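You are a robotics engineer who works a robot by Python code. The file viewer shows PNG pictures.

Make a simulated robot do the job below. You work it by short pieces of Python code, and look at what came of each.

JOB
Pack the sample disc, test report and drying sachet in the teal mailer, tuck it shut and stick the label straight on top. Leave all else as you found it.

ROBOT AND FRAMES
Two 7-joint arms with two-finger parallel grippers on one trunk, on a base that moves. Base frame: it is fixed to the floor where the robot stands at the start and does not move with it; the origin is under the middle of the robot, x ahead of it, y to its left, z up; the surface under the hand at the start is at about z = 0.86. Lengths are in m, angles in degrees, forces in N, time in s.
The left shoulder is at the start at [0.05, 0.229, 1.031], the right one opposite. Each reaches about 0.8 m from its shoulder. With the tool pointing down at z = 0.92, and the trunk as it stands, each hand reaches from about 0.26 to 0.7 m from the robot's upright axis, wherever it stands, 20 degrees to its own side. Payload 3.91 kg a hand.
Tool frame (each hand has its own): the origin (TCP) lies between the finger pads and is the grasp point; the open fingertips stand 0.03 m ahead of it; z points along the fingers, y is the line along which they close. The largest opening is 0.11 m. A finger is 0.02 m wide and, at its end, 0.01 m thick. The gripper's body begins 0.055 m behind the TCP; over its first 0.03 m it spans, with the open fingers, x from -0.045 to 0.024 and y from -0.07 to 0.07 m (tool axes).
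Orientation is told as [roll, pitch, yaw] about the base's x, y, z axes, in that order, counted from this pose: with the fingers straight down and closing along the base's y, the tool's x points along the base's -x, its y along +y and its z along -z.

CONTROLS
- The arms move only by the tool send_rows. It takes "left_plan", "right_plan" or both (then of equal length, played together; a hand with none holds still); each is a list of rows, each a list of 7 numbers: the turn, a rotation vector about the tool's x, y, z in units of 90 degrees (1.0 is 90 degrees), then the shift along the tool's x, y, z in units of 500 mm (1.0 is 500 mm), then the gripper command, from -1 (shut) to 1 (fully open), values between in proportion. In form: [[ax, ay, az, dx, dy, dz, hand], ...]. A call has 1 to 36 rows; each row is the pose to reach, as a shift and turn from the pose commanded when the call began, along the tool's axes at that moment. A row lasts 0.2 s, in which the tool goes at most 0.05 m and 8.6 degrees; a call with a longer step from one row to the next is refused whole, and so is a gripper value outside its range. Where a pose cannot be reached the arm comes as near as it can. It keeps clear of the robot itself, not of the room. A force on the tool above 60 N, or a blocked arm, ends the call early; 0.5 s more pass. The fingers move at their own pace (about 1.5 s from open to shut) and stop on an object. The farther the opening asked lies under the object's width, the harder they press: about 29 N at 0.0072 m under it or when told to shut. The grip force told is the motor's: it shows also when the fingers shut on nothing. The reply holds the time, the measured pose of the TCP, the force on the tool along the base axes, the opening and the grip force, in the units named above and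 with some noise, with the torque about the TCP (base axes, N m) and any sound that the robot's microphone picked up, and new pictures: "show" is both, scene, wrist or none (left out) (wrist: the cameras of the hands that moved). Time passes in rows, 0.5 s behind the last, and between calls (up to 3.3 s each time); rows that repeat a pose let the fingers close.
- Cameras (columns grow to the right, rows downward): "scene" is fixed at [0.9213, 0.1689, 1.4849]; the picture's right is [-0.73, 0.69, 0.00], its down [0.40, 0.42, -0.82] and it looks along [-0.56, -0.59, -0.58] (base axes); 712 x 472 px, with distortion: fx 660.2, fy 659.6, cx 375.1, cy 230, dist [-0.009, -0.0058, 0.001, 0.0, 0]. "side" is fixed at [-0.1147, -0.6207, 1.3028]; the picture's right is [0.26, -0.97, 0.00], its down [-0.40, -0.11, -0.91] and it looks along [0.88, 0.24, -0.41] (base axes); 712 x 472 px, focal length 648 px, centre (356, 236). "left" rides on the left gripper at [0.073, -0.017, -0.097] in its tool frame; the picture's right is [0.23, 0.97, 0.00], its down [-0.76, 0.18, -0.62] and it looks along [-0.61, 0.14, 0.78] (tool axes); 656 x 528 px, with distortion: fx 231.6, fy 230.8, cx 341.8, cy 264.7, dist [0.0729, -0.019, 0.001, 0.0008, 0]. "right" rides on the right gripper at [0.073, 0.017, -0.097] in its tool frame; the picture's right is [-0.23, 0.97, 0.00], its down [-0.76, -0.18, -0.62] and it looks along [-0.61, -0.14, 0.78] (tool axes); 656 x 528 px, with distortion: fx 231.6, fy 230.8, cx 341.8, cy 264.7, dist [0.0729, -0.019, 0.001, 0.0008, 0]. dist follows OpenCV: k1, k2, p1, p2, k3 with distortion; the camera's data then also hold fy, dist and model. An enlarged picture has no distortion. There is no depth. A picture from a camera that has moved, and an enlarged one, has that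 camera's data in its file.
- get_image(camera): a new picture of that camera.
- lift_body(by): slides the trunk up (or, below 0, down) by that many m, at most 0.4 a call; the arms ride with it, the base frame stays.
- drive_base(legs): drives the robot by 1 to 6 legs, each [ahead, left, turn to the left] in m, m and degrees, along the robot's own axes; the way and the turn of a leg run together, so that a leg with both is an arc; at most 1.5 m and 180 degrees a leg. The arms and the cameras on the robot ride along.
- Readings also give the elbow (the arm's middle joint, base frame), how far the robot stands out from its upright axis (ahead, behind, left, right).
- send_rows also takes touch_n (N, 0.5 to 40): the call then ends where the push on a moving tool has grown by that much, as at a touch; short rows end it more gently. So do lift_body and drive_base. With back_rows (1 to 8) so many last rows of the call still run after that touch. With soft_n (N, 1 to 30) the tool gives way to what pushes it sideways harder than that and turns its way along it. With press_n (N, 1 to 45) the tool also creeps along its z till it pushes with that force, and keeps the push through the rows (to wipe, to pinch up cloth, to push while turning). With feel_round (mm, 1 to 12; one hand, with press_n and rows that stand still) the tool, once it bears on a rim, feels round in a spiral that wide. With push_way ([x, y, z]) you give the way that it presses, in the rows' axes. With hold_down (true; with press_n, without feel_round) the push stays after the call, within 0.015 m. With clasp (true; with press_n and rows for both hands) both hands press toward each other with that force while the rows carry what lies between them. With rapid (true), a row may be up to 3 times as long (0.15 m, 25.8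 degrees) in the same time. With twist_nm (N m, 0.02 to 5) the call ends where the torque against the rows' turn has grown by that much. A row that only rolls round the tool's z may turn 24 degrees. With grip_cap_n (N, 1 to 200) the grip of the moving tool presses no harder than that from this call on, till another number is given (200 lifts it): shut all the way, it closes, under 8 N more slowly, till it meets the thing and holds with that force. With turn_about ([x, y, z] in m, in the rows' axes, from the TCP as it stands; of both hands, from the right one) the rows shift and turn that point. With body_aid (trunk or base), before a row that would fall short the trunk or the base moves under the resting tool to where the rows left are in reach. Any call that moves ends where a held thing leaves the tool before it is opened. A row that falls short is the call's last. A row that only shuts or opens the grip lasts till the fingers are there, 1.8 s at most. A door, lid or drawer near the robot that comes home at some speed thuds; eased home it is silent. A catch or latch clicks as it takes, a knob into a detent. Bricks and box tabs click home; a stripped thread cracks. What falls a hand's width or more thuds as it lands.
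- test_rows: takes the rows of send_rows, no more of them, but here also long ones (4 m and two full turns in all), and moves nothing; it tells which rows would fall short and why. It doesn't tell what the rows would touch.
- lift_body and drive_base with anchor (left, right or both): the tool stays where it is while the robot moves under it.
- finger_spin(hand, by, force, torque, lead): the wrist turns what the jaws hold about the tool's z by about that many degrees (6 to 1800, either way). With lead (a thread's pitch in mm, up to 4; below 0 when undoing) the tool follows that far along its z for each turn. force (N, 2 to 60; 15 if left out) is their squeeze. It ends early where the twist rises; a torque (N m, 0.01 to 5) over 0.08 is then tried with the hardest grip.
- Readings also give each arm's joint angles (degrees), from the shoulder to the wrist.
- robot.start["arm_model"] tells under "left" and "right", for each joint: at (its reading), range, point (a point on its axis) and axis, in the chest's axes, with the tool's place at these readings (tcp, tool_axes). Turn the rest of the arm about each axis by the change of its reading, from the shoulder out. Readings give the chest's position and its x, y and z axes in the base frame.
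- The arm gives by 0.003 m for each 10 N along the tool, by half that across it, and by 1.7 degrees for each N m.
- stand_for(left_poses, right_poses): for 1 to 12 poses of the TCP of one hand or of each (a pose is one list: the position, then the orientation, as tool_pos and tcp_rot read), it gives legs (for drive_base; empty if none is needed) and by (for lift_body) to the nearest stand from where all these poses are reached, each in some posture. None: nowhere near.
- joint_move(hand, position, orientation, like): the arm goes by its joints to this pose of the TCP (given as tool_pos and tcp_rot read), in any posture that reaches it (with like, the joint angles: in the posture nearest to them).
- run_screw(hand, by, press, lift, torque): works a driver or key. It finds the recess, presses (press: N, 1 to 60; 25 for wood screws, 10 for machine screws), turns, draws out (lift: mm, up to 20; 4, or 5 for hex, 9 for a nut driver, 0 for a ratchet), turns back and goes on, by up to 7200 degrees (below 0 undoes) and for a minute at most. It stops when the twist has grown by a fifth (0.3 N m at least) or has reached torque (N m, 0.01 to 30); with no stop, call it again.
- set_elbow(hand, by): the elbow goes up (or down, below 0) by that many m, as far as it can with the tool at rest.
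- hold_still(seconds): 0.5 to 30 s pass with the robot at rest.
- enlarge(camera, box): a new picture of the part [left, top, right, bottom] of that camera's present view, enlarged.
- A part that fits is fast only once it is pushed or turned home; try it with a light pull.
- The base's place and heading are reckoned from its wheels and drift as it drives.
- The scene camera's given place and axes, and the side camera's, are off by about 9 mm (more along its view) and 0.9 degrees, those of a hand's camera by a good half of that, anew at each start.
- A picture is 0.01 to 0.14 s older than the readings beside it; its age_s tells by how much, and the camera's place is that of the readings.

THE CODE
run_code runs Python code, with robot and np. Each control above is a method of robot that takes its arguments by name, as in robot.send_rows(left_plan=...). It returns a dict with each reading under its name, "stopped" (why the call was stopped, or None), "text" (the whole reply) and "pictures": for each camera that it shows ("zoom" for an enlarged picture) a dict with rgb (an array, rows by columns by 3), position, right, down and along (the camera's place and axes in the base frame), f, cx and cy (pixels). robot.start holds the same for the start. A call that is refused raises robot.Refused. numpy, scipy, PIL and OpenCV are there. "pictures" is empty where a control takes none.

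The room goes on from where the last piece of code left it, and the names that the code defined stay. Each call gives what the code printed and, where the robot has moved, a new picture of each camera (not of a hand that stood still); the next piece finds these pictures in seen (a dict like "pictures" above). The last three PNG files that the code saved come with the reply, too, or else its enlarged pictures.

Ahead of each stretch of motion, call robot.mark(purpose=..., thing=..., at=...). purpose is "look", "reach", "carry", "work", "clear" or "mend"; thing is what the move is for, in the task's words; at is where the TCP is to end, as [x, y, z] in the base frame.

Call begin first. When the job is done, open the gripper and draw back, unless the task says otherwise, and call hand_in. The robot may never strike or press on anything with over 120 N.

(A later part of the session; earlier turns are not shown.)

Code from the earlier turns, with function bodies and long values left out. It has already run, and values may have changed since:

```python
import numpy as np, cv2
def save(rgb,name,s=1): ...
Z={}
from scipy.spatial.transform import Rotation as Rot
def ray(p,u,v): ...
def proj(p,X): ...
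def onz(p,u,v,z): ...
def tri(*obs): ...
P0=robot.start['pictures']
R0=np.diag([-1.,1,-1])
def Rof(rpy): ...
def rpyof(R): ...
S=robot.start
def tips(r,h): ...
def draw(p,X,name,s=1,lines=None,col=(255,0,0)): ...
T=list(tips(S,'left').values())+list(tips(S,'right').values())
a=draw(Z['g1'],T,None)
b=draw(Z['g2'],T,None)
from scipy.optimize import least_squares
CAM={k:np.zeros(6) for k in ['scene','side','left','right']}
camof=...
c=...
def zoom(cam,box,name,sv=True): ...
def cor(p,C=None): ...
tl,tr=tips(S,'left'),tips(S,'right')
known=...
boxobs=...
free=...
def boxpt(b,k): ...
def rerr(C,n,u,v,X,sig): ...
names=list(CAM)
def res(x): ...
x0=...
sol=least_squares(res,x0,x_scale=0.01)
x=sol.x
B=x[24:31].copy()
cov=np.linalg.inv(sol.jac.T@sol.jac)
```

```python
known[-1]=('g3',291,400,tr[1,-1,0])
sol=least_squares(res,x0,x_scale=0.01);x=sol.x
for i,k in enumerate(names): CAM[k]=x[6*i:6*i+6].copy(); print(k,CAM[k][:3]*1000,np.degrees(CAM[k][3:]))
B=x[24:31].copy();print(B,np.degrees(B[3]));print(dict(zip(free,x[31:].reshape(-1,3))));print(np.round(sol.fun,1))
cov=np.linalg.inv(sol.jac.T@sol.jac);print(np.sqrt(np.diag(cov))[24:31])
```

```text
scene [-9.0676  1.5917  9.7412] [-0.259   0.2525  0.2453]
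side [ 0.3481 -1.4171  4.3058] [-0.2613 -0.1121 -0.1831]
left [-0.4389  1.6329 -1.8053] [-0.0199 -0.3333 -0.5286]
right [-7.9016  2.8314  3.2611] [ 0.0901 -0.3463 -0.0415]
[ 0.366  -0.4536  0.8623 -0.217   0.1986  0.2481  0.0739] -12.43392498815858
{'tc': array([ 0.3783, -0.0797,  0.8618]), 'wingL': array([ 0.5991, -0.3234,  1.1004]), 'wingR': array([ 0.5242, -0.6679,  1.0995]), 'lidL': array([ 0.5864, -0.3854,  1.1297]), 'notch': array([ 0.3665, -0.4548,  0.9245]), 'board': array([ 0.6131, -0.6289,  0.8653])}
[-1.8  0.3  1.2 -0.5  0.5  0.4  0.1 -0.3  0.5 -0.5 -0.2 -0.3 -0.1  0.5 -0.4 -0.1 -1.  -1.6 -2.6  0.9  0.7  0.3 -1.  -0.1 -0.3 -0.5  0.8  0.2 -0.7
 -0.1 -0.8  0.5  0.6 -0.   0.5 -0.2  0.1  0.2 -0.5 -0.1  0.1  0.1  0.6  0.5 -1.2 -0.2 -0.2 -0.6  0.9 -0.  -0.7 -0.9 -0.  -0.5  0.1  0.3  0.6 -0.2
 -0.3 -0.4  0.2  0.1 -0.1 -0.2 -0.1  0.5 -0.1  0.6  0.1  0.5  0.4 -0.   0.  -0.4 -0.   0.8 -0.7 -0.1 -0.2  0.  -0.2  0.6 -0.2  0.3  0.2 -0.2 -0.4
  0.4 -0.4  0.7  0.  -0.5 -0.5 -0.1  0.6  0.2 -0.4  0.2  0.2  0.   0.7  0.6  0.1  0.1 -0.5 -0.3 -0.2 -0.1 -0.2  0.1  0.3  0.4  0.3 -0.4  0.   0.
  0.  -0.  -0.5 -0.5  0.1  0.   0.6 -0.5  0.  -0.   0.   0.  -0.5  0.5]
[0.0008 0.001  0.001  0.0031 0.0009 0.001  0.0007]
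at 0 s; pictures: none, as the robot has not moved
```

```python
ZT=0.862
def frame(B):
    a=B[3];return np.array([B[0],B[1],ZT]),np.array([[np.cos(a),-np.sin(a),0],[np.sin(a),np.cos(a),0],[0,0,1]])
BO,BR=frame(B)
tob=lambda X:(np.array(X)-BO)@BR
fromb=lambda x:BO+np.array(x)@BR.T
def T3(*o): return tri(*[(cor(n),u,v) for n,u,v in o])
def OZ(n,u,v,z): return onz(cor(n),u,v,z)
def onplane(n,u,v,P,N):
    o,d=ray(cor(n),u,v);return o+d*((P-o)@N)/(d@N)
for k,X in zip(free,x[31:].reshape(-1,3)): print(k,tob(X))
hl=fromb([0.197,0,0.076]); ll=x[31:].reshape(-1,3)[3]
N=np.cross(BR[:,1],ll-hl);N/=np.linalg.norm(N)
print('lid outline')
for uv in [(179,127),(509,169),(185,128),(501,167),(186,55),(212,29),(480,51),(508,85),(179,138),(103,158),(108,267),(140,340),(175,379),(183,381),(510,182),(612,235),(594,360),(545,425),(500,454),(479,454),(493,250),(181,250)]:
    print(uv,tob(onplane('z9',*uv,hl,N)))
print('inner',tob(OZ('z7',433,203,ZT+.003)),tob(OZ('z6',388,150,ZT+.003)),tob(OZ('g4',577,349,ZT+.003)))
print('rim');
for uv in [(575,141),(595,141),(578,424),(592,424),(66,147),(47,147),(200,137),(200,141),(500,131),(500,138)]: print(uv,tob(OZ('g4',*uv,ZT+.074)))
print('sachet')
for uv in [(311,80),(545,228),(385,383),(148,215)]: print(OZ('z5',*uv,ZT+0.009))
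print(T3(('z5',311,83),('g6',160,274)))
print('printer')
print(OZ('z4',377,361,ZT),OZ('z4',88,457,ZT),T3(('z4',25,333),('g6',53,489)),T3(('z4',353,214),('g6',9,405)))
```

```text
tc [-0.0685  0.3678 -0.0002]
wingL [0.1996 0.1774 0.2384]
wingR [ 0.2007 -0.1752  0.2375]
lidL [0.2005 0.1141 0.2677]
notch [ 0.0007 -0.001   0.0625]
board [ 0.2791 -0.118   0.0033]
lid outline
(179, 127) [0.2005 0.1141 0.2676]
(509, 169) [ 0.2005 -0.1117  0.2678]
(185, 128) [0.2005 0.1094 0.2675]
(501, 167) [ 0.2005 -0.1068  0.2684]
(186, 55) [0.2014 0.1081 0.3157]
(212, 29) [0.2017 0.0885 0.3336]
(480, 51) [ 0.2017 -0.0876  0.3337]
(508, 85) [ 0.2014 -0.1058  0.3161]
(179, 138) [0.2004 0.1143 0.2601]
(103, 158) [0.2    0.1774 0.2385]
(108, 267) [0.1985 0.177  0.1566]
(140, 340) [0.1975 0.1507 0.1032]
(175, 379) [0.197  0.1206 0.0777]
(183, 381) [0.197  0.1136 0.0777]
(510, 182) [ 0.2004 -0.1131  0.2601]
(612, 235) [ 0.1999 -0.1751  0.2372]
(594, 360) [ 0.1985 -0.1757  0.1584]
(545, 425) [ 0.1976 -0.1522  0.1081]
(500, 454) [ 0.1971 -0.1263  0.0802]
(479, 454) [ 0.197  -0.1126  0.0765]
(493, 250) [ 0.1996 -0.1074  0.2169]
(181, 250) [0.1989 0.1138 0.1803]
inner [0.1956 0.1154 0.003 ] [ 0.0044 -0.1172  0.003 ] [0.1965 0.1142 0.003 ]
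rim
(575, 141) [0.0042 0.1155 0.074 ]
(595, 141) [0.0043 0.1245 0.074 ]
(578, 424) [0.1962 0.1148 0.074 ]
(592, 424) [0.1963 0.1238 0.074 ]
(66, 147) [ 0.0039 -0.1149  0.074 ]
(47, 147) [ 0.0038 -0.1235  0.074 ]
(200, 137) [ 0.     -0.0522  0.074 ]
(200, 141) [ 0.0019 -0.0529  0.074 ]
(500, 131) [-0.0009  0.0823  0.074 ]
(500, 138) [0.0023 0.082  0.074 ]
sachet
[ 0.688  -0.3629  0.871 ]
[ 0.6744 -0.2915  0.871 ]
[ 0.7223 -0.2817  0.871 ]
[ 0.735  -0.3547  0.871 ]
(array([ 0.6879, -0.3632,  0.8688]), array([0.0007, 0.0007]))
printer
[ 0.7775 -0.4237  0.862 ] [ 0.8789 -0.4567  0.862 ] (array([ 0.8791, -0.4606,  0.9315]), array([0.0016, 0.0016])) (array([ 0.7667, -0.4321,  0.931 ]), array([0.0002, 0.0002]))
at 0 s; pictures: none, as the robot has not moved
```

```python
p=zoom('side',[592,392,712,472],'d1')
p=zoom('left',[0,270,100,380],'d2')
p=zoom('scene',[120,20,240,150],'d3')
```

```text
at 0 s; pictures: d1.png, d2.png, d3.png
```

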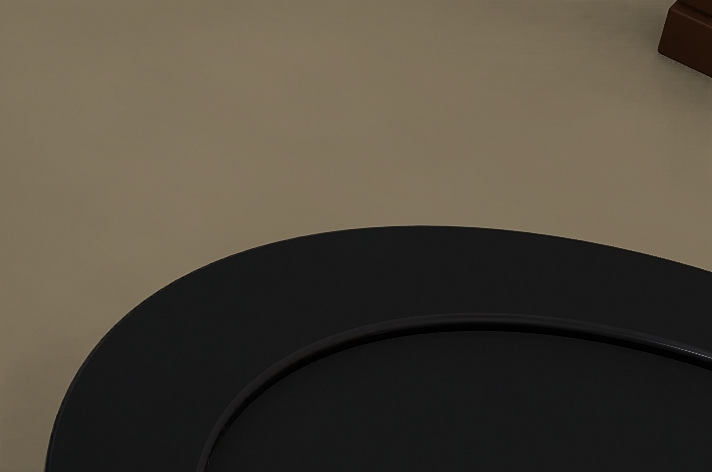

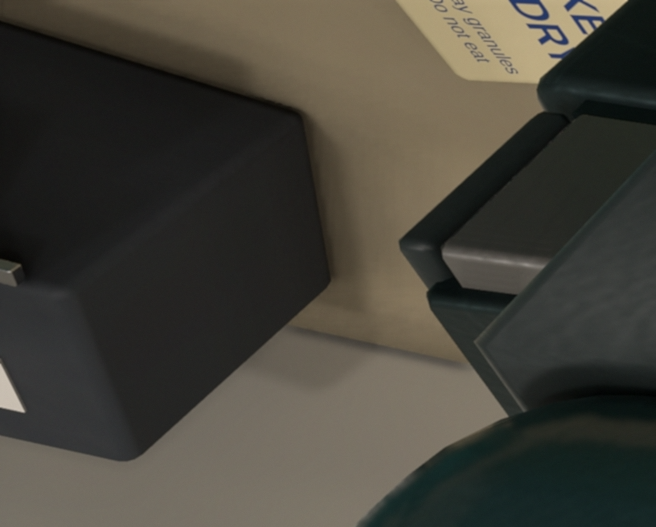

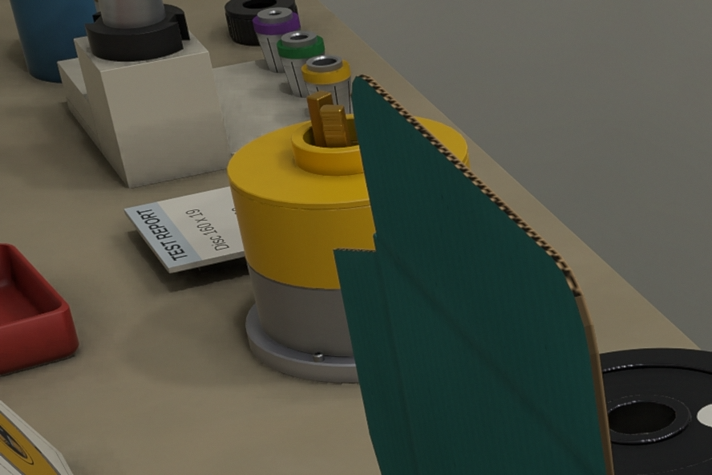

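```python
rim=[('d1',45,470),('d1',62,400),('d1',110,332),('d1',180,278),('d1',300,236),('d1',420,226),('d1',560,239),('d1',700,268),
('z2',190,113),('z2',270,106),('z2',360,116),('z2',430,147),('z2',462,185),('z2',440,256),('z2',380,290),('z2',290,313),
('g5',135,312),('g5',60,302),('g5',5,283),('g5',193,265),('g5',170,208),('g5',100,139),('g5',20,88)]
bore=[('z2',245,184),('z2',292,205),('z2',240,230),('z2',200,195),('g5',62,216),('g5',45,227),('g5',5,169),('g5',35,184),('g5',10,215)]
rec=[('z2',250,130),('z2',340,143),('z2',400,178),('z2',412,200),('z2',340,265),('z2',240,288),('d1',470,315),('d1',300,360),('d1',200,460),('d1',700,347),('g5',155,255),('g5',115,287),('g5',50,278),('g5',100,172)]
def fitc(o,x0,fixz=None):
    f=lambda c:[np.linalg.norm(OZ(n,u,v,c[2] if fixz is None else fixz)[:2]-c[:2])-c[3] for n,u,v in o]
    s=least_squares(f,x0);return s.x,np.round(np.array(s.fun)*1000,1)
for o in(rim,bore,rec): print(*fitc(o,[0.36,-0.76,0.9,0.05]))
print('label',T3(('z4',99,265),('d2',25,412)))
for uv in [(91,136),(383,56),(412,172),(99,265)]: X=OZ('z4',*uv,0.933);print(X,tob(X))
for uv in [(300,60),(320,57),(353,210),(334,216)]: X=OZ('z4',*uv,0.932);print('lip',X,tob(X))
for uv in [(18,128),(296,53),(333,238),(23,333)]: X=OZ('z4',*uv,0.932);print('pr',X,tob(X))
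for z in (0.875,0.885):
  for uv in [(168,176),(265,305),(428,266),(395,127)]: X=OZ('z3',*uv,z);print('rep',X,tob(X))
print('fixture base',fitc([('d3',246,330),('d3',262,362),('d3',300,378),('d3',350,383),('d3',250,345)],[0.35,-1,0.86,0.06],ZT+0.002))
for z in (0.94,0.96,0.98): print('fixture top',fitc([('z1',337,242),('z1',360,215),('z1',400,197),('z1',360,268),('z1',420,278),('z1',470,273),('z1',545,194),('z1',577,220)],[0.35,-1,0.86,0.06],z))
print('white block',tob(OZ('z3',180,130,ZT)),tob(OZ('z3',390,88,ZT)))
print('table edge',[tob(OZ(*o,ZT)) for o in [('z2',480,248),('z2',215,5),('z1',360,8),('g1',0,100),('g1',80,474),('d2',300,328)]])
print('tray',[tob(OZ(*o,ZT)) for o in [('z1',187,425),('z1',90,452)]])
print('jaw',tob(OZ('d1',658,50,ZT)),tob(OZ('g5',298,400,ZT)))
print('board',tob(OZ('scene0',26,304,ZT)),tob(OZ('scene0',160,260,ZT)),tob(OZ('g5',102,440,ZT)))
```

```text
[ 0.3176 -0.7876  0.9081  0.0808] [ 0.8  0.9  0.5  0.5  0.2 -0.4 -1.3 -1.2  1.9  2.   0.5 -2.3 -2.5  0.5  0.3 -0.9 -0.7 -0.8  0.   0.9  1.5  0.2 -0.7]
[74.4391 38.8111  0.9192 84.0215] [ 12.8   3.4 -18.9   0.4 -11.9  -7.   12.9   1.2   7. ]
[ 0.3185 -0.786   0.9092  0.0596] [ 2.7 -1.  -1.5 -0.  -2.  -1.  -0.5 -0.8  1.3 -0.3  2.6  0.  -1.4  1.9]
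label (array([ 0.8478, -0.4704,  0.9347]), array([0.0007, 0.0007]))
[ 0.8233 -0.5441  0.933 ] [0.4661 0.0101 0.071 ]
[ 0.7155 -0.5081  0.933 ] [0.353  0.0221 0.071 ]
[ 0.7399 -0.4355  0.933 ] [0.3612 0.0981 0.071 ]
[ 0.8478 -0.4713  0.933 ] [0.4743 0.0864 0.071 ]
lip [ 0.7416 -0.5313  0.932 ] [0.3835 0.0051 0.07  ]
lip [ 0.7347 -0.5272  0.932 ] [0.3759 0.0075 0.07  ]
lip [ 0.7659 -0.4333  0.932 ] [0.3862 0.106  0.07  ]
lip [ 0.7727 -0.4354  0.932 ] [0.3932 0.1054 0.07  ]
pr [ 0.8427 -0.5707  0.932 ] [ 0.4907 -0.0117  0.07  ]
pr [ 0.7409 -0.5367  0.932 ] [ 0.384  -0.0005  0.07  ]
pr [ 0.7782 -0.4247  0.932 ] [0.3963 0.117  0.07  ]
pr [ 0.8801 -0.4582  0.932 ] [0.503  0.1062 0.07  ]
rep [ 0.3512 -1.3101  0.875 ] [ 0.17   -0.8396  0.013 ]
rep [ 0.3742 -1.204   0.875 ] [ 0.1696 -0.731   0.013 ]
rep [ 0.3279 -1.1967  0.875 ] [ 0.1228 -0.7339  0.013 ]
rep [ 0.2844 -1.298   0.875 ] [ 0.1021 -0.8421  0.013 ]
rep [ 0.3607 -1.2858  0.885 ] [ 0.174  -0.8138  0.023 ]
rep [ 0.3833 -1.1814  0.885 ] [ 0.1736 -0.707   0.023 ]
rep [ 0.3377 -1.1743  0.885 ] [ 0.1276 -0.7098  0.023 ]
rep [ 0.295  -1.2738  0.885 ] [ 0.1072 -0.8163  0.023 ]
fixture base (array([ 0.3032, -1.0677,  0.8805,  0.0835]), array([ 0.7,  0.2,  0.7, -0.4, -1.1]))
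fixture top (array([ 0.2794, -1.1337,  0.8601,  0.0713]), array([-1.7, -1.5,  2.1,  0.8,  2.1, -1.3,  0.4, -0.9]))
fixture top (array([ 0.3034, -1.0857,  0.6851,  0.0686]), array([-1.7, -1.4,  2. ,  0.8,  2. , -1.2,  0.4, -0.9]))
fixture top (array([ 0.3273, -1.0377,  0.8238,  0.066 ]), array([-1.6, -1.4,  1.9,  0.8,  2. , -1.2,  0.4, -0.8]))
white block [ 0.1526 -0.908   0.    ] [ 0.0879 -0.9083  0.    ]
table edge [array([-0.0702, -0.3459,  0.    ]), array([-0.0714, -0.6014,  0.    ]), array([-0.0768, -1.4287,  0.    ]), array([-0.0687,  0.106 ,  0.    ]), array([0.0727, 0.3704, 0.    ]), array([0.5425, 0.0876, 0.    ])]
tray [array([ 0.2406, -0.6711,  0.    ]), array([ 0.2962, -0.6642,  0.    ])]
jaw [ 0.2251 -0.3346  0.    ] [ 0.233  -0.3362  0.    ]
board [ 0.4707 -0.1204  0.    ] [ 0.2822 -0.1208  0.    ] [ 0.2822 -0.5444  0.    ]
at 0 s; pictures: none, as the robot has not moved
```

```python
def gam(rgb,g=0.6): return (255*(rgb/255.)**g).astype(np.uint8)
a=zoom('scene',[400,290,712,472],'e1',0);b=zoom('side',[0,340,220,472],'e2',0)
save(np.hstack([gam(a['rgb'])[:472],gam(b['rgb'])[:472]]),'a.png')
a=zoom('right',[200,0,520,150],'e3',0);b=zoom('left',[230,0,450,240],'e4',0)
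save(np.hstack([gam(a['rgb']),gam(b['rgb'])]),'b.png')
a=zoom('scene',[130,30,330,340],'e5',0);save(gam(a['rgb']),'c.png',1.5)
print('wheel',OZ('right0',405,14,0.05),OZ('right0',405,14,0.0))
```

```text
wheel [ 0.1843 -0.0832  0.05  ] [ 0.18   -0.0731  0.    ]
at 0 s; pictures: a.png, b.png, c.png
```

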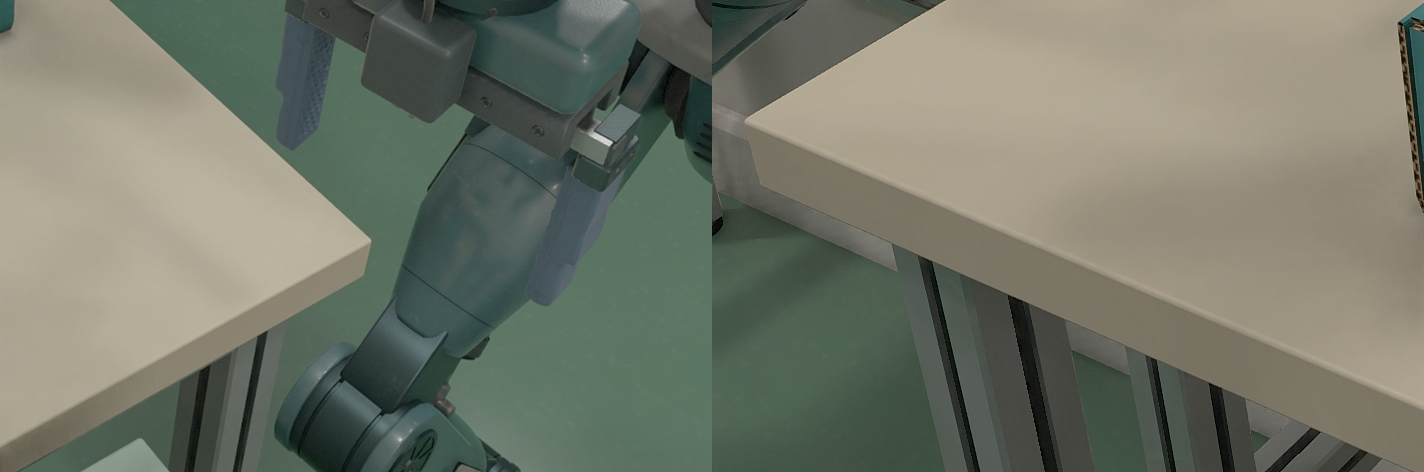

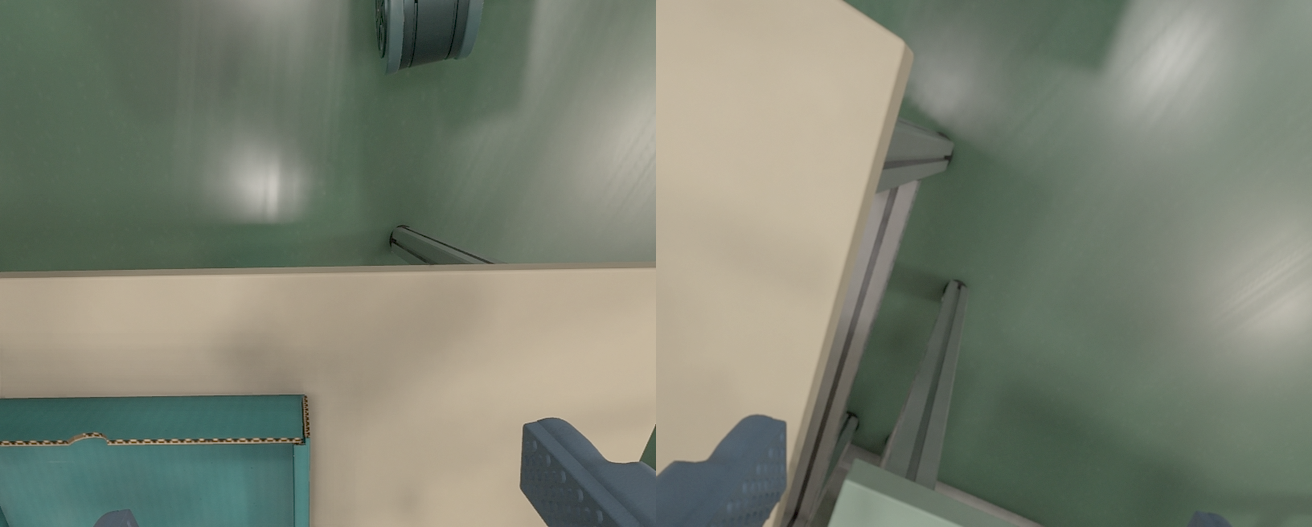

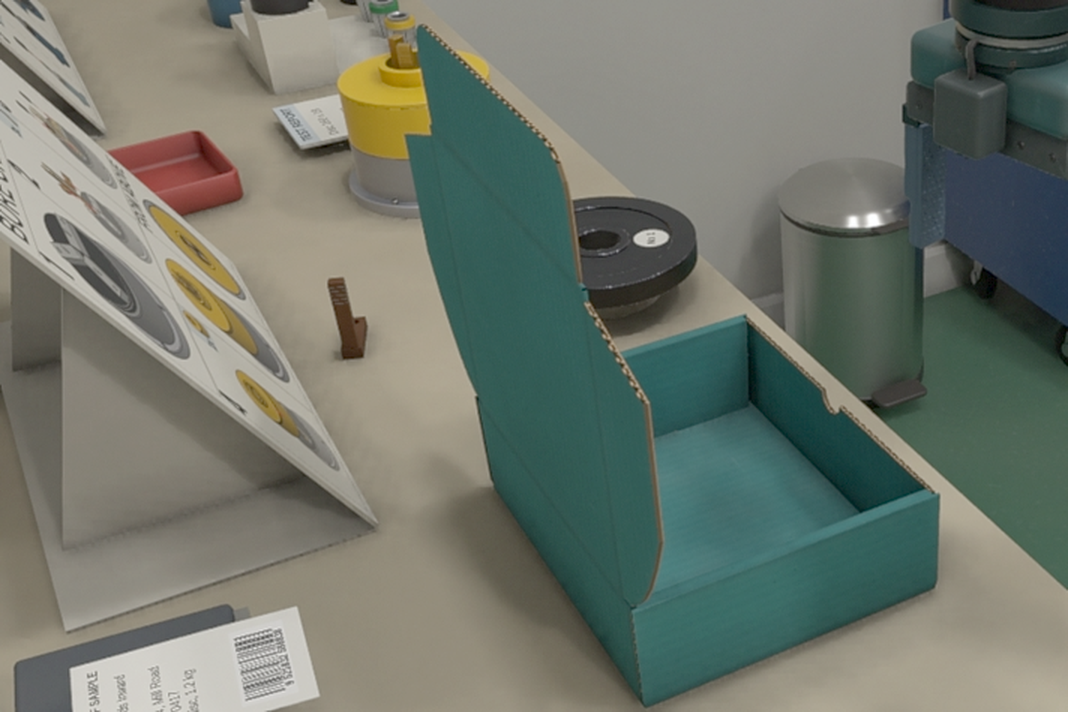

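```python
AM=robot.start['arm_model']
def rod(a,t):
    K=np.array([[0,-a[2],a[1]],[a[2],0,-a[0]],[-a[1],a[0],0]]);return np.eye(3)+np.sin(t)*K+(1-np.cos(t))*K@K
AMn={h:dict(at=np.array(AM[h]['at']),pt=np.array(AM[h]['point']),ax=np.array([np.array(a)/np.linalg.norm(a) for a in AM[h]['axis']]),tcp=np.array(AM[h]['tcp']),T=np.array(AM[h]['tool_axes']).T,rg=np.array(AM[h]['range'])) for h in AM}
def fk(h,q):
    m=AMn[h];R=np.eye(3);t=np.zeros(3);P=[];A=[]
    for i in range(7):
        P.append(R@m['pt'][i]+t);A.append(R@m['ax'][i])
        Ri=rod(m['ax'][i],np.radians(q[i]-m['at'][i]));t=t+R@(m['pt'][i]-Ri@m['pt'][i]);R=R@Ri
    return R@m['tcp']+t,R@m['T'],np.array(P),np.array(A)
def ik(h,p,R,q0,n=60,pull=0.05):
    m=AMn[h];q=np.array(q0,float);lo,hi=m['rg'].T;mid=(lo+hi)/2;half=(hi-lo)/2
    for it in range(n):
        x,Rx,P,A=fk(h,q);e=np.r_[p-x,0.25*Rot.from_matrix(R@Rx.T).as_rotvec()]
        J=np.vstack([np.cross(A,x-P).T,0.25*A.T]);Ji=J.T@np.linalg.inv(J@J.T+2e-4*np.eye(6))
        z=(q-mid)/half;dq=Ji@e+(np.eye(7)-np.linalg.pinv(J)@J)@(-pull*z**5*(it<n-8))
        s=np.abs(dq).max();dq*=min(1,0.3/max(s,1e-9));q=np.clip(q+np.degrees(dq),lo+1,hi-1)
    x,Rx,P,A=fk(h,q);e=np.r_[p-x,0.25*Rot.from_matrix(R@Rx.T).as_rotvec()]
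    return q,np.linalg.norm(e),P[3]
U,V,W=np.eye(3)
def unit(a): a=np.array(a,float);return a/np.linalg.norm(a)
def Rzx(z,x):
    z=unit(z);x=unit(np.array(x)-z*(np.array(x)@z));return np.stack([x,np.cross(z,x),z],1)
Ra=lambda a,d:rod(unit(a),np.radians(d))
down=lambda yaw:Ra(W,yaw)@R0
HINGE=np.array([0.197,0,0.0765]);LL=0.191;WV=0.112
def lidax(th): return Ra(V,-th)@W,Ra(V,-th)@(-U)   # along lid, inward normal
def wingpose(sg,th,ph,beta=45,s=0.115,t=0.045,ov=0.018):
    S_,N_=lidax(th);T_=sg*V*np.cos(np.radians(ph))+N_*np.sin(np.radians(ph))
    c=HINGE+sg*WV*V+s*S_+t*T_;b=np.radians(beta);z=-(np.cos(b)*T_+np.sin(b)*S_)
    return c-ov*z,Rzx(z,np.cos(b)*S_-np.sin(b)*T_)
def flappose(sg,th,ps,beta=45,f=0.04,v=0.085,ov=0.018):
    S_,N_=lidax(th);F_=S_*np.cos(np.radians(ps))+N_*np.sin(np.radians(ps))
    c=HINGE+LL*S_+f*F_+sg*v*V;b=np.radians(beta);z=-(np.cos(b)*sg*V+np.sin(b)*F_)
    return c-ov*z,Rzx(z,np.cos(b)*F_-np.sin(b)*sg*V)
def interp(a,b,n):
    rv=Rot.from_matrix(b[1]@a[1].T).as_rotvec()
    return [(a[0]+(b[0]-a[0])*k/n,Rot.from_rotvec(rv*k/n).as_matrix()@a[1]) for k in range(1,n+1)]
A_=np.array
labR=Rzx(Ra(W,-36)@Ra(V,8)@U,V)
seq={'right':[('mid',(A_([0,-.42,.2]),down(-20))),('disc',(A_([-0.01,-.37,.057]),down(-45))),('in',(A_([.064,-.034,.035]),down(-45))),('via',(A_([.05,-.4,.25]),down(-120))),('repup',(A_([.1,-.77,.22]),down(-180))),('rep',(A_([.1,-.77,.045]),down(-180))),('via',(A_([.05,-.4,.25]),down(-135))),('repin',(A_([.095,0,.05]),down(-90))),('w0',wingpose(-1,0,0)),('w90',wingpose(-1,0,90)),('w135',wingpose(-1,0,135)),('w95',wingpose(-1,0,95)),('w95_40',wingpose(-1,40,95))],
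'left':[('mid',(A_([.1,0,.2]),down(60))),('sach',(A_([.303,.2,.033]),down(113))),('sachin',(A_([.095,0,.06]),down(90))),('f0',flappose(1,0,0)),('f90',flappose(1,0,90)),('f140',flappose(1,0,140)),('w0',wingpose(1,0,0)),('w90',wingpose(1,0,90)),('w135',wingpose(1,0,135)),('w95',wingpose(1,0,95)),('w95_40',wingpose(1,40,95)),('lab',(A_([.35,.09,.075]),labR)),('labp',(A_([.03,.04,.1]),Ra(W,6)@labR))]}
def evalstand(su,sv,cz,hd=0,seq=seq):
    Rc=Ra(W,hd);c=A_([su,sv,cz-ZT])
    for h in seq:
        q=A_(AMn[h]['at']);x,Rx,_,_=fk(h,q);prev=(x,Rx)
        for nm,(p,R) in seq[h]:
            tgt=(Rc.T@(p-c),Rc.T@R)
            for pp,RR in interp(prev,tgt,4): q,e,el=ik(h,pp,RR,q,30,0.3)
            prev=tgt;print(h,nm.ljust(7),np.round(q).astype(int),round(e*1000,1),np.round(c+Rc@el,2))
evalstand(-0.37,-0.15,1.15)
```

```text
right mid     [ -28  126   36  120  -61   76 -113] 0.0 [-0.21 -0.62  0.45]
right disc    [-51 137  34 126 -80  54 -69] 0.0 [-0.13 -0.58  0.42]
right in      [-65 146  65  97 -78  61 -44] 321.4 [-0.07 -0.54  0.39]
right via     [-33 135  44 106 -54  82 -18] 0.0 [-0.18 -0.59  0.47]
right repup   [-48 130  14  40 -43  87 -29] 0.0 [-0.16 -0.61  0.41]
right rep     [-65 129  10  47 -31  64 -31] 6.8 [-0.13 -0.62  0.35]
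right via     [-33 135  43 106 -54  81  -3] 0.0 [-0.18 -0.59  0.47]
right repin   [-65 146  67  91 -75  62  -2] 364.6 [-0.07 -0.54  0.39]
right w0      [-65 146  61  72 -22  53 -68] 107.0 [-0.07 -0.54  0.39]
right w90     [-65 146  77 109  62 -81 -77] 209.2 [-0.08 -0.54  0.4 ]
right w135    [ -65  146   76   92   83 -106  -37] 381.4 [-0.08 -0.54  0.4 ]
right w95     [-65 146  77 108  64 -85 -72] 231.5 [-0.08 -0.54  0.4 ]
right w95_40  [ -65  146   54  130   24 -114  -22] 343.6 [-0.07 -0.54  0.39]
left mid     [ 112   36 -102   96  -72   90  -62] 0.0 [-0.08  0.24  0.38]
left sach    [ 84  21 -92  20 -88  82 -68] 25.8 [-0.02  0.17  0.26]
left sachin  [ 91  38 -99 100 -90  82 -28] 0.0 [-0.06  0.25  0.29]
left f0      [107  42 -87  53 -44  95 -69] 0.0 [-0.09  0.27  0.36]
left f90     [  26   67  -17  114  -66   23 -128] 0.0 [-0.25  0.36  0.18]
left f140    [  33   -9   40   91  -84   87 -171] 116.5 [-0.14  0.04  0.04]
left w0      [ 88  48 -73  52 -55  96 -81] 0.0 [-0.1   0.3   0.29]
left w90     [  91   65  -81  122 -123   74   60] 0.0 [-0.17  0.35  0.29]
left w135    [ 116   34 -113  106 -113   95  114] 0.0 [-0.08  0.24  0.4 ]
left w95     [  99   62  -90  122 -124   76   69] 0.0 [-0.16  0.34  0.31]
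left w95_40  [  62   73  -95  143 -163   86  104] 249.8 [-0.22  0.37  0.23]
left lab     [ 46  24 -23  53 -75  36  23] 0.0 [-0.1  0.2  0.1]
left labp    [ -20   13    8  139 -126   44   64] 0.0 [-0.4   0.15 -0.  ]
at 0 s; pictures: none, as the robot has not moved
```

```python
def evalseq(h,sq,q,su,sv,cz,hd=0):
    Rc=Ra(W,hd);c=A_([su,sv,cz-ZT]);q=A_(q,float);prev=fk(h,q)[:2]
    for nm,(p,R) in sq:
        tgt=(Rc.T@(p-c),Rc.T@R)
        for pp,RR in interp(prev,tgt,4): q,e,el=ik(h,pp,RR,q,30,0.3)
        prev=tgt;print(h,nm.ljust(7),np.round(q).astype(int),round(e*1000,1),np.round(c+Rc@el,2))
sr=[('mid',(A_([0,-.42,.2]),down(-90))),('disc',(A_([-0.01,-.30,.057]),down(-135))),('in',(A_([.064,.034,.035]),down(-135))),('via',(A_([.05,-.4,.25]),down(-150))),('repup',(A_([.1,-.77,.22]),down(-180))),('rep',(A_([.1,-.77,.045]),down(-180))),('via',(A_([.05,-.4,.25]),down(-135))),('repin',(A_([.095,0,.05]),down(-90))),('f0',flappose(-1,0,0,30)),('f70',flappose(-1,-5,70,30)),('f140',flappose(-1,-10,140,30)),('w0',wingpose(-1,0,0)),('w90',wingpose(-1,0,90)),('w135',wingpose(-1,0,135)),('w95',wingpose(-1,0,95)),('w95_40',wingpose(-1,40,95))]
sl=[('mid',(A_([.1,0,.2]),down(60))),('sach',(A_([.303,.2,.035]),Ra(W,23)@Ra(V,-20)@down(180))),('sachin',(A_([.095,0,.06]),down(110))),('w0',wingpose(1,0,0)),('w90',wingpose(1,0,90)),('w135',wingpose(1,0,135)),('w95',wingpose(1,0,95)),('w95_40',wingpose(1,40,95)),('lab',(A_([.35,.09,.075]),labR)),('labp',(A_([.03,.04,.1]),Ra(W,6)@labR))]
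for st in [(-0.39,-0.13,1.15),(-0.42,-0.03,1.15)]:
    print(st);evalseq('right',sr,[100,60,-90,100,-70,90,-60],*st);evalseq('left',sl,AMn['left']['at'],*st)
```

```text
(-0.39, -0.13, 1.15)
right mid     [113  66 -98 115 -76  98 -40] 0.0 [-0.21 -0.63  0.34]
right disc    [ 90  48 -99 120 -94  83  27] 0.0 [-0.12 -0.58  0.29]
right in      [ 85 -19 -97  51 -90  83  26] 0.0 [-0.05 -0.24  0.26]
right via     [ 121   54 -102  101  -70   99   16] 0.0 [-0.17 -0.6   0.38]
right repup   [106  46 -97   8 -93 101 -39] 2.3 [-0.12 -0.57  0.35]
right rep     [ 82  55 -88  25 -88  84 -30] 0.0 [-0.15 -0.6   0.26]
right via     [ 120   54 -102  101  -70   99    1] 0.0 [-0.17 -0.6   0.38]
right repin   [ 88 -14 -97  52 -88  83 -24] 0.0 [-0.04 -0.26  0.27]
right f0      [ 94  16 -71  55 -52  70 -52] 0.0 [-0.04 -0.43  0.32]
right f70     [ 83  33 -74  97 -93  25 -69] 0.0 [-0.07 -0.51  0.26]
right f140    [  81   29  -98   83 -115  -34 -106] 0.0 [-0.06 -0.49  0.24]
right w0      [ 93  25 -85  63 -54  69 -57] 0.0 [-0.05 -0.47  0.3 ]
right w90     [ 110   12 -103   99 -118   77   93] 0.0 [-0.05 -0.4   0.39]
right w135    [ 109  -18 -109   56 -101   99  113] 0.0 [-0.06 -0.25  0.38]
right w95     [ 112    8 -105   96 -115   79   98] 0.0 [-0.05 -0.38  0.4 ]
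right w95_40  [ 107   -9 -130  113 -154  106  143] 0.0 [-0.05 -0.3   0.37]
left mid     [ 112   31 -102   89  -72   90  -63] 0.0 [-0.08  0.24  0.39]
left sach    [  83   25  -92   36 -102   66   37] 0.0 [-0.05  0.21  0.25]
left sachin  [ 91  33 -99  93 -89  82  -9] 0.0 [-0.07  0.25  0.29]
left w0      [ 93  43 -85  46 -49  93 -83] 0.0 [-0.1  0.3  0.3]
left w90     [  94   60  -85  118 -123   74   62] 0.0 [-0.17  0.36  0.3 ]
left w135    [ 115   29 -113  100 -112   94  113] 0.0 [-0.08  0.23  0.4 ]
left w95     [ 100   57  -92  118 -124   75   71] 0.0 [-0.16  0.35  0.32]
left w95_40  [  83   65 -115  143 -163   88  109] 220.7 [-0.19  0.37  0.26]
left lab     [ 51  21 -26  45 -72  35  18] 0.0 [-0.1   0.2   0.12]
left labp    [ -15   10    4  136 -132   46   66] 0.0 [-0.4   0.15 -0.01]
(-0.42, -0.03, 1.15)
right mid     [110  72 -96 102 -81 102 -60] 0.0 [-0.26 -0.55  0.33]
right disc    [ 86  62 -94 114 -94  85   7] 0.0 [-0.21 -0.52  0.28]
right in      [ 88  -1 -99  68 -89  81  24] 0.0 [-0.06 -0.24  0.27]
right via     [ 119   60 -103   88  -76  103   -2] 0.0 [-0.22 -0.52  0.37]
right repup   [107  56 -99  20 -92  94 -37] 81.2 [-0.19 -0.51  0.34]
right rep     [  84   57 -100   20  -76   77  -38] 77.0 [-0.19 -0.51  0.27]
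right via     [  76  -22 -104    3 -108  114 -167] 739.8 [-0.1  -0.12  0.22]
right repin   [  89  -22  -86    3  -93   88 -113] 232.8 [-0.09 -0.12  0.28]
right f0      [ 117  -22  -65    3  -63  114 -121] 397.8 [-0.12 -0.13  0.42]
right f70     [ 125  -22  -78    3  -70  114 -171] 461.9 [-0.14 -0.12  0.45]
right f140    [ 138  -22  -80    3  -77  105 -171] 523.9 [-0.18 -0.12  0.5 ]
right w0      [ 104  -22  -76    3  -70  114 -137] 418.3 [-0.1  -0.12  0.36]
right w90     [ 109  -22  -86    3  -78  110 -143] 757.8 [-0.11 -0.12  0.38]
right w135    [ 119   -5 -124   72  -92   86 -171] 324.6 [-0.1  -0.22  0.43]
right w95     [ 143    0 -146  102  -91   34 -171] 384.8 [-0.17 -0.25  0.53]
right w95_40  [ 133  -22 -146  124 -143   82 -171] 110.5 [-0.15 -0.13  0.47]
left mid     [ 109   12 -102   71  -70   89  -63] 0.0 [-0.08  0.24  0.39]
left sach    [  83    3  -92   11 -101   65   34] 6.1 [-0.06  0.2   0.25]
left sachin  [ 91  13 -99  75 -86  82  -8] 0.0 [-0.06  0.25  0.29]
left w0      [ 92  32 -81  45 -52  87 -76] 0.0 [-0.1   0.35  0.3 ]
left w90     [ 102   40  -95  109 -124   75   74] 0.0 [-0.12  0.38  0.34]
left w135    [ 113    9 -113   82 -106   93  113] 0.0 [-0.08  0.23  0.4 ]
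left w95     [ 106   37 -100  107 -123   76   82] 0.0 [-0.12  0.37  0.36]
left w95_40  [ 117   10 -146  128 -163   96  154] 24.7 [-0.09  0.24  0.41]
left lab     [ 59   9 -32  32 -67  27  11] 0.0 [-0.1   0.23  0.14]
left labp    [  -8   -6  -11  130 -155   47   67] 0.0 [-0.39  0.16 -0.02]
at 0 s; pictures: none, as the robot has not moved
```

```python
LAST=dict(S)
def show(r,hs=('left','right')):
    LAST.update({k:v for k,v in r.items() if k!='pictures'})
    print('t',r.get('time'),'stopped:',r.get('stopped'))
    for h in hs:
        if h+'_tool_pos' in r:
            R=BR.T@Rof(r[h+'_tcp_rot'])
            print(h,'box',tob(r[h+'_tool_pos']),'z',np.round(R[:,2],3),'x',np.round(R[:,0],3),'F',np.round(A_(r[h+'_wrist_force'])@BR,1),'T',np.round(A_(r[h+'_wrist_torque'])@BR,2),'w',r[h+'_width'],'g',r[h+'_grip_force'],'q',np.round(r[h+'_joint angles']).astype(int))
    std=set(S.keys())
    for l in r['text'].split('\n'):
        if l.split(':')[0] not in std: print('  |',l)
tgt=fromb([-0.385,-0.15,0]);th=B[3]
leg=Ra(W,-np.degrees(th)/2)@A_([tgt[0],tgt[1],0])/np.sinc(th/2/np.pi)
print(leg)
robot.mark(purpose='reach',thing='sample disc',at=[float(a) for a in fromb([-0.01,-0.37,0.057])])
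r=robot.lift_body(by=0.08);show(r)
r=robot.drive_base(legs=[[float(leg[0]),float(leg[1]),float(np.degrees(th))]]);show(r);print(r['text'])
```

```text
[ 0.014  -0.5198  0.    ]
t 1.5 stopped: None
left box [0.0139 0.4428 0.2495] z [-0.001 -0.002 -1.   ] x [-0.976 -0.217  0.002] F [-0.7  0.3 -0.1] T [ 0.   -0.02  0.  ] w 0.1099 g 0.0 q [ 109    4  -81   68  -76  106 -113]
right box [-0.0392  0.1233  0.3171] z [-0.002  0.001 -1.   ] x [-0.976 -0.217  0.002] F [-0.3 -0.5 -0.1] T [-0.03  0.   -0.01] w 0.1103 g 0.1 q [  -8  129   33  103  -47   99 -149]
t 6.7 stopped: None
left box [ 0.0944 -0.1678  0.2493] z [ 0.  0. -1.] x [-1.    -0.018  0.   ] F [-0.5 -0.3  0.7] T [ 0.   -0.02 -0.03] w 0.1099 g 0.1 q [ 109    4  -81   68  -76  106 -113]
right box [-0.0212 -0.4721  0.3187] z [ 0.  0. -1.] x [-1.    -0.018  0.   ] F [ 0.1 -0.2  0.3] T [-0.03 -0.02 -0.03] w 0.1103 g 0.0 q [  -8  129   33  103  -47   99 -149]
time: 6.7
left_tool_pos: [0.4221, -0.6378, 1.1113]
left_tcp_rot: [0.0, 0.0, -11.4]
left_wrist_force: [-0.6, -0.2, 0.7]
left_wrist_torque: [0.0, -0.02, -0.03]
left_width: 0.1099
left_grip_force: 0.1
left_joint angles: [108.7, 4.3, -81.1, 67.7, -76.1, 106.2, -113.2]
left_elbow: [0.3448, -0.3605, 1.2119]
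right_tool_pos: [0.2437, -0.9101, 1.1807]
right_tcp_rot: [0.0, 0.0, -11.4]
right_wrist_force: [0.1, -0.2, 0.3]
right_wrist_torque: [-0.03, -0.01, -0.03]
right_width: 0.1103
right_grip_force: 0.0
right_joint angles: [-7.8, 129.0, 32.9, 103.0, -46.8, 99.0, -149.1]
right_elbow: [-0.0388, -0.9935, 1.311]
trunk travel left (down, up): [-0.331, 0.172]
robot x, y, heading: [-0.0368, -0.5201, -11.2]
stands out: [0.519, 0.295, 0.298, 0.537]
chest position: [-0.0384, -0.5215, 1.1107]
chest axes: [[0.9801, -0.1983, 0.0002], [0.1983, 0.9801, -0.0001], [-0.0002, 0.0001, 1.0]]
at 7 s; pictures: scene, right, left, side
```

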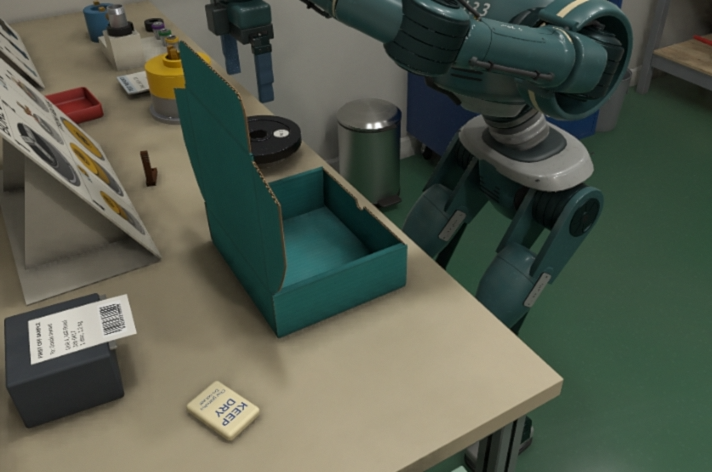

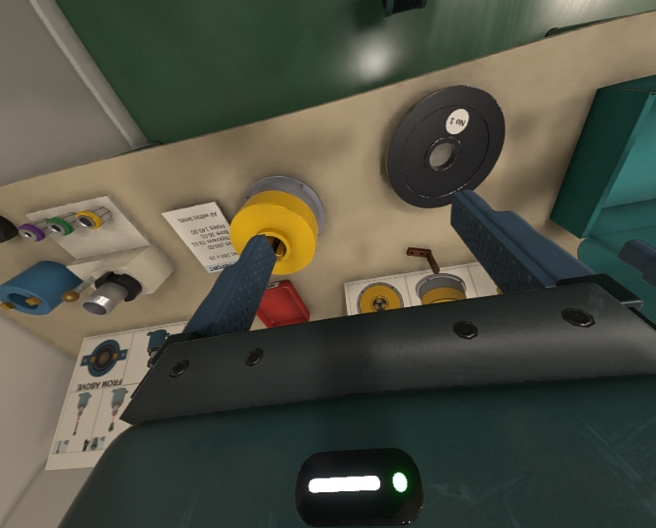

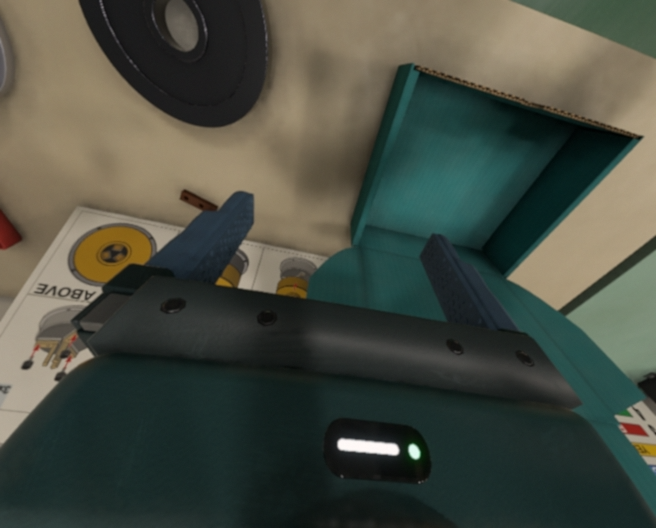

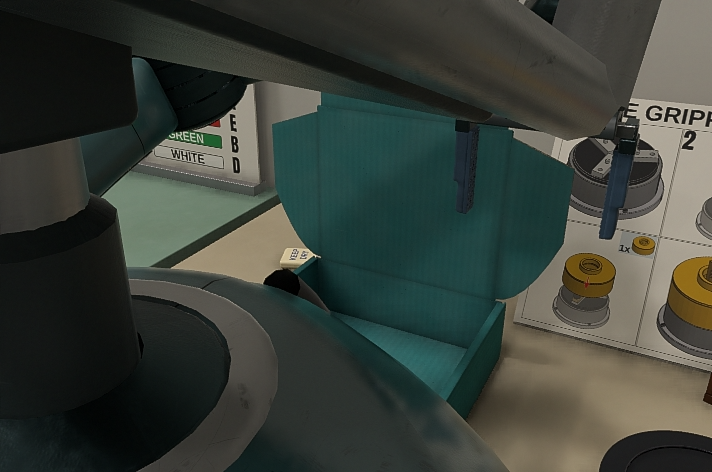

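```python
S1=dict(LAST)
for k in seen: seen[k]['cam']=k; Z[k+'1']=seen[k]
def pair(a,b,name,g=0.75):
    h=min(a['rgb'].shape[0],b['rgb'].shape[0]);save(gam(np.hstack([a['rgb'][:h],b['rgb'][:h]]),g),name)
a=zoom('right',[370,70,530,220],'h1',0);save(gam(a['rgb']),'h1.png')
a=zoom('right',[145,170,325,300],'h2')
a=zoom('left',[335,50,650,290],'h3',0);save(gam(a['rgb']),'h3.png')
```

```text
at 7 s; pictures: h1.png, h2.png, h3.png
```

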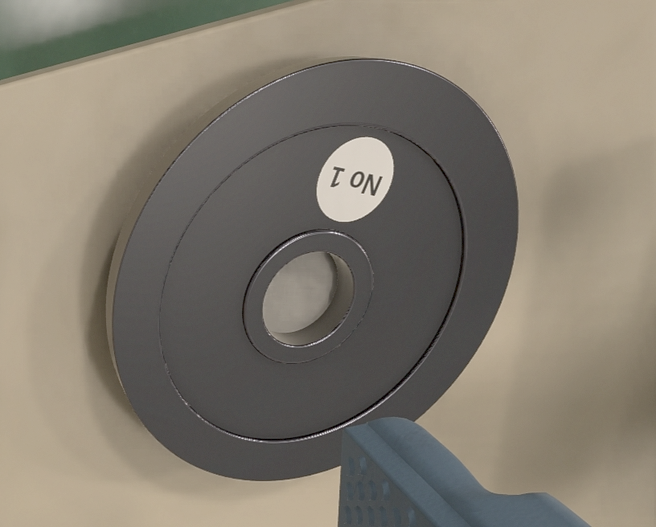

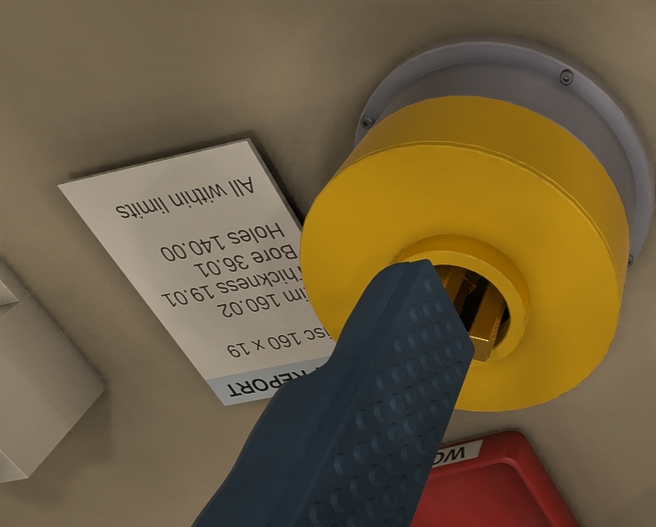

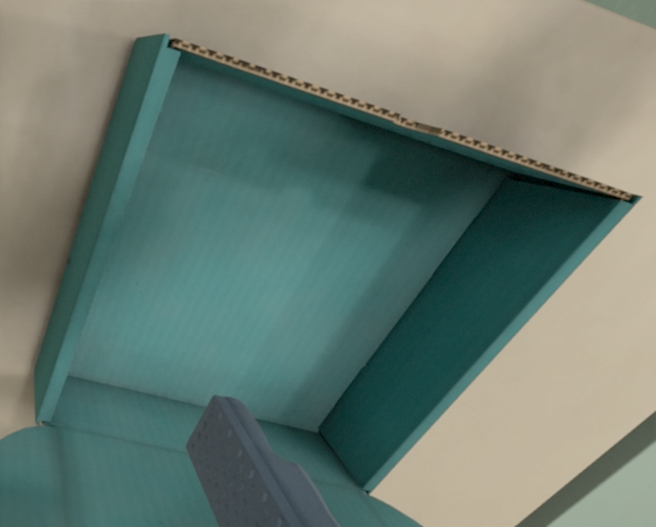

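```python
def zg(cam,box,name,g=0.65):
    a=zoom(cam,box,name,0);save(gam(a['rgb'],g),name+'.png');return a
zg('side',[440,110,660,256],'h4');zg('scene',[190,20,320,110],'h5');zg('right',[530,60,656,260],'h6');
```

```text
at 7 s; pictures: h4.png, h5.png, h6.png
```

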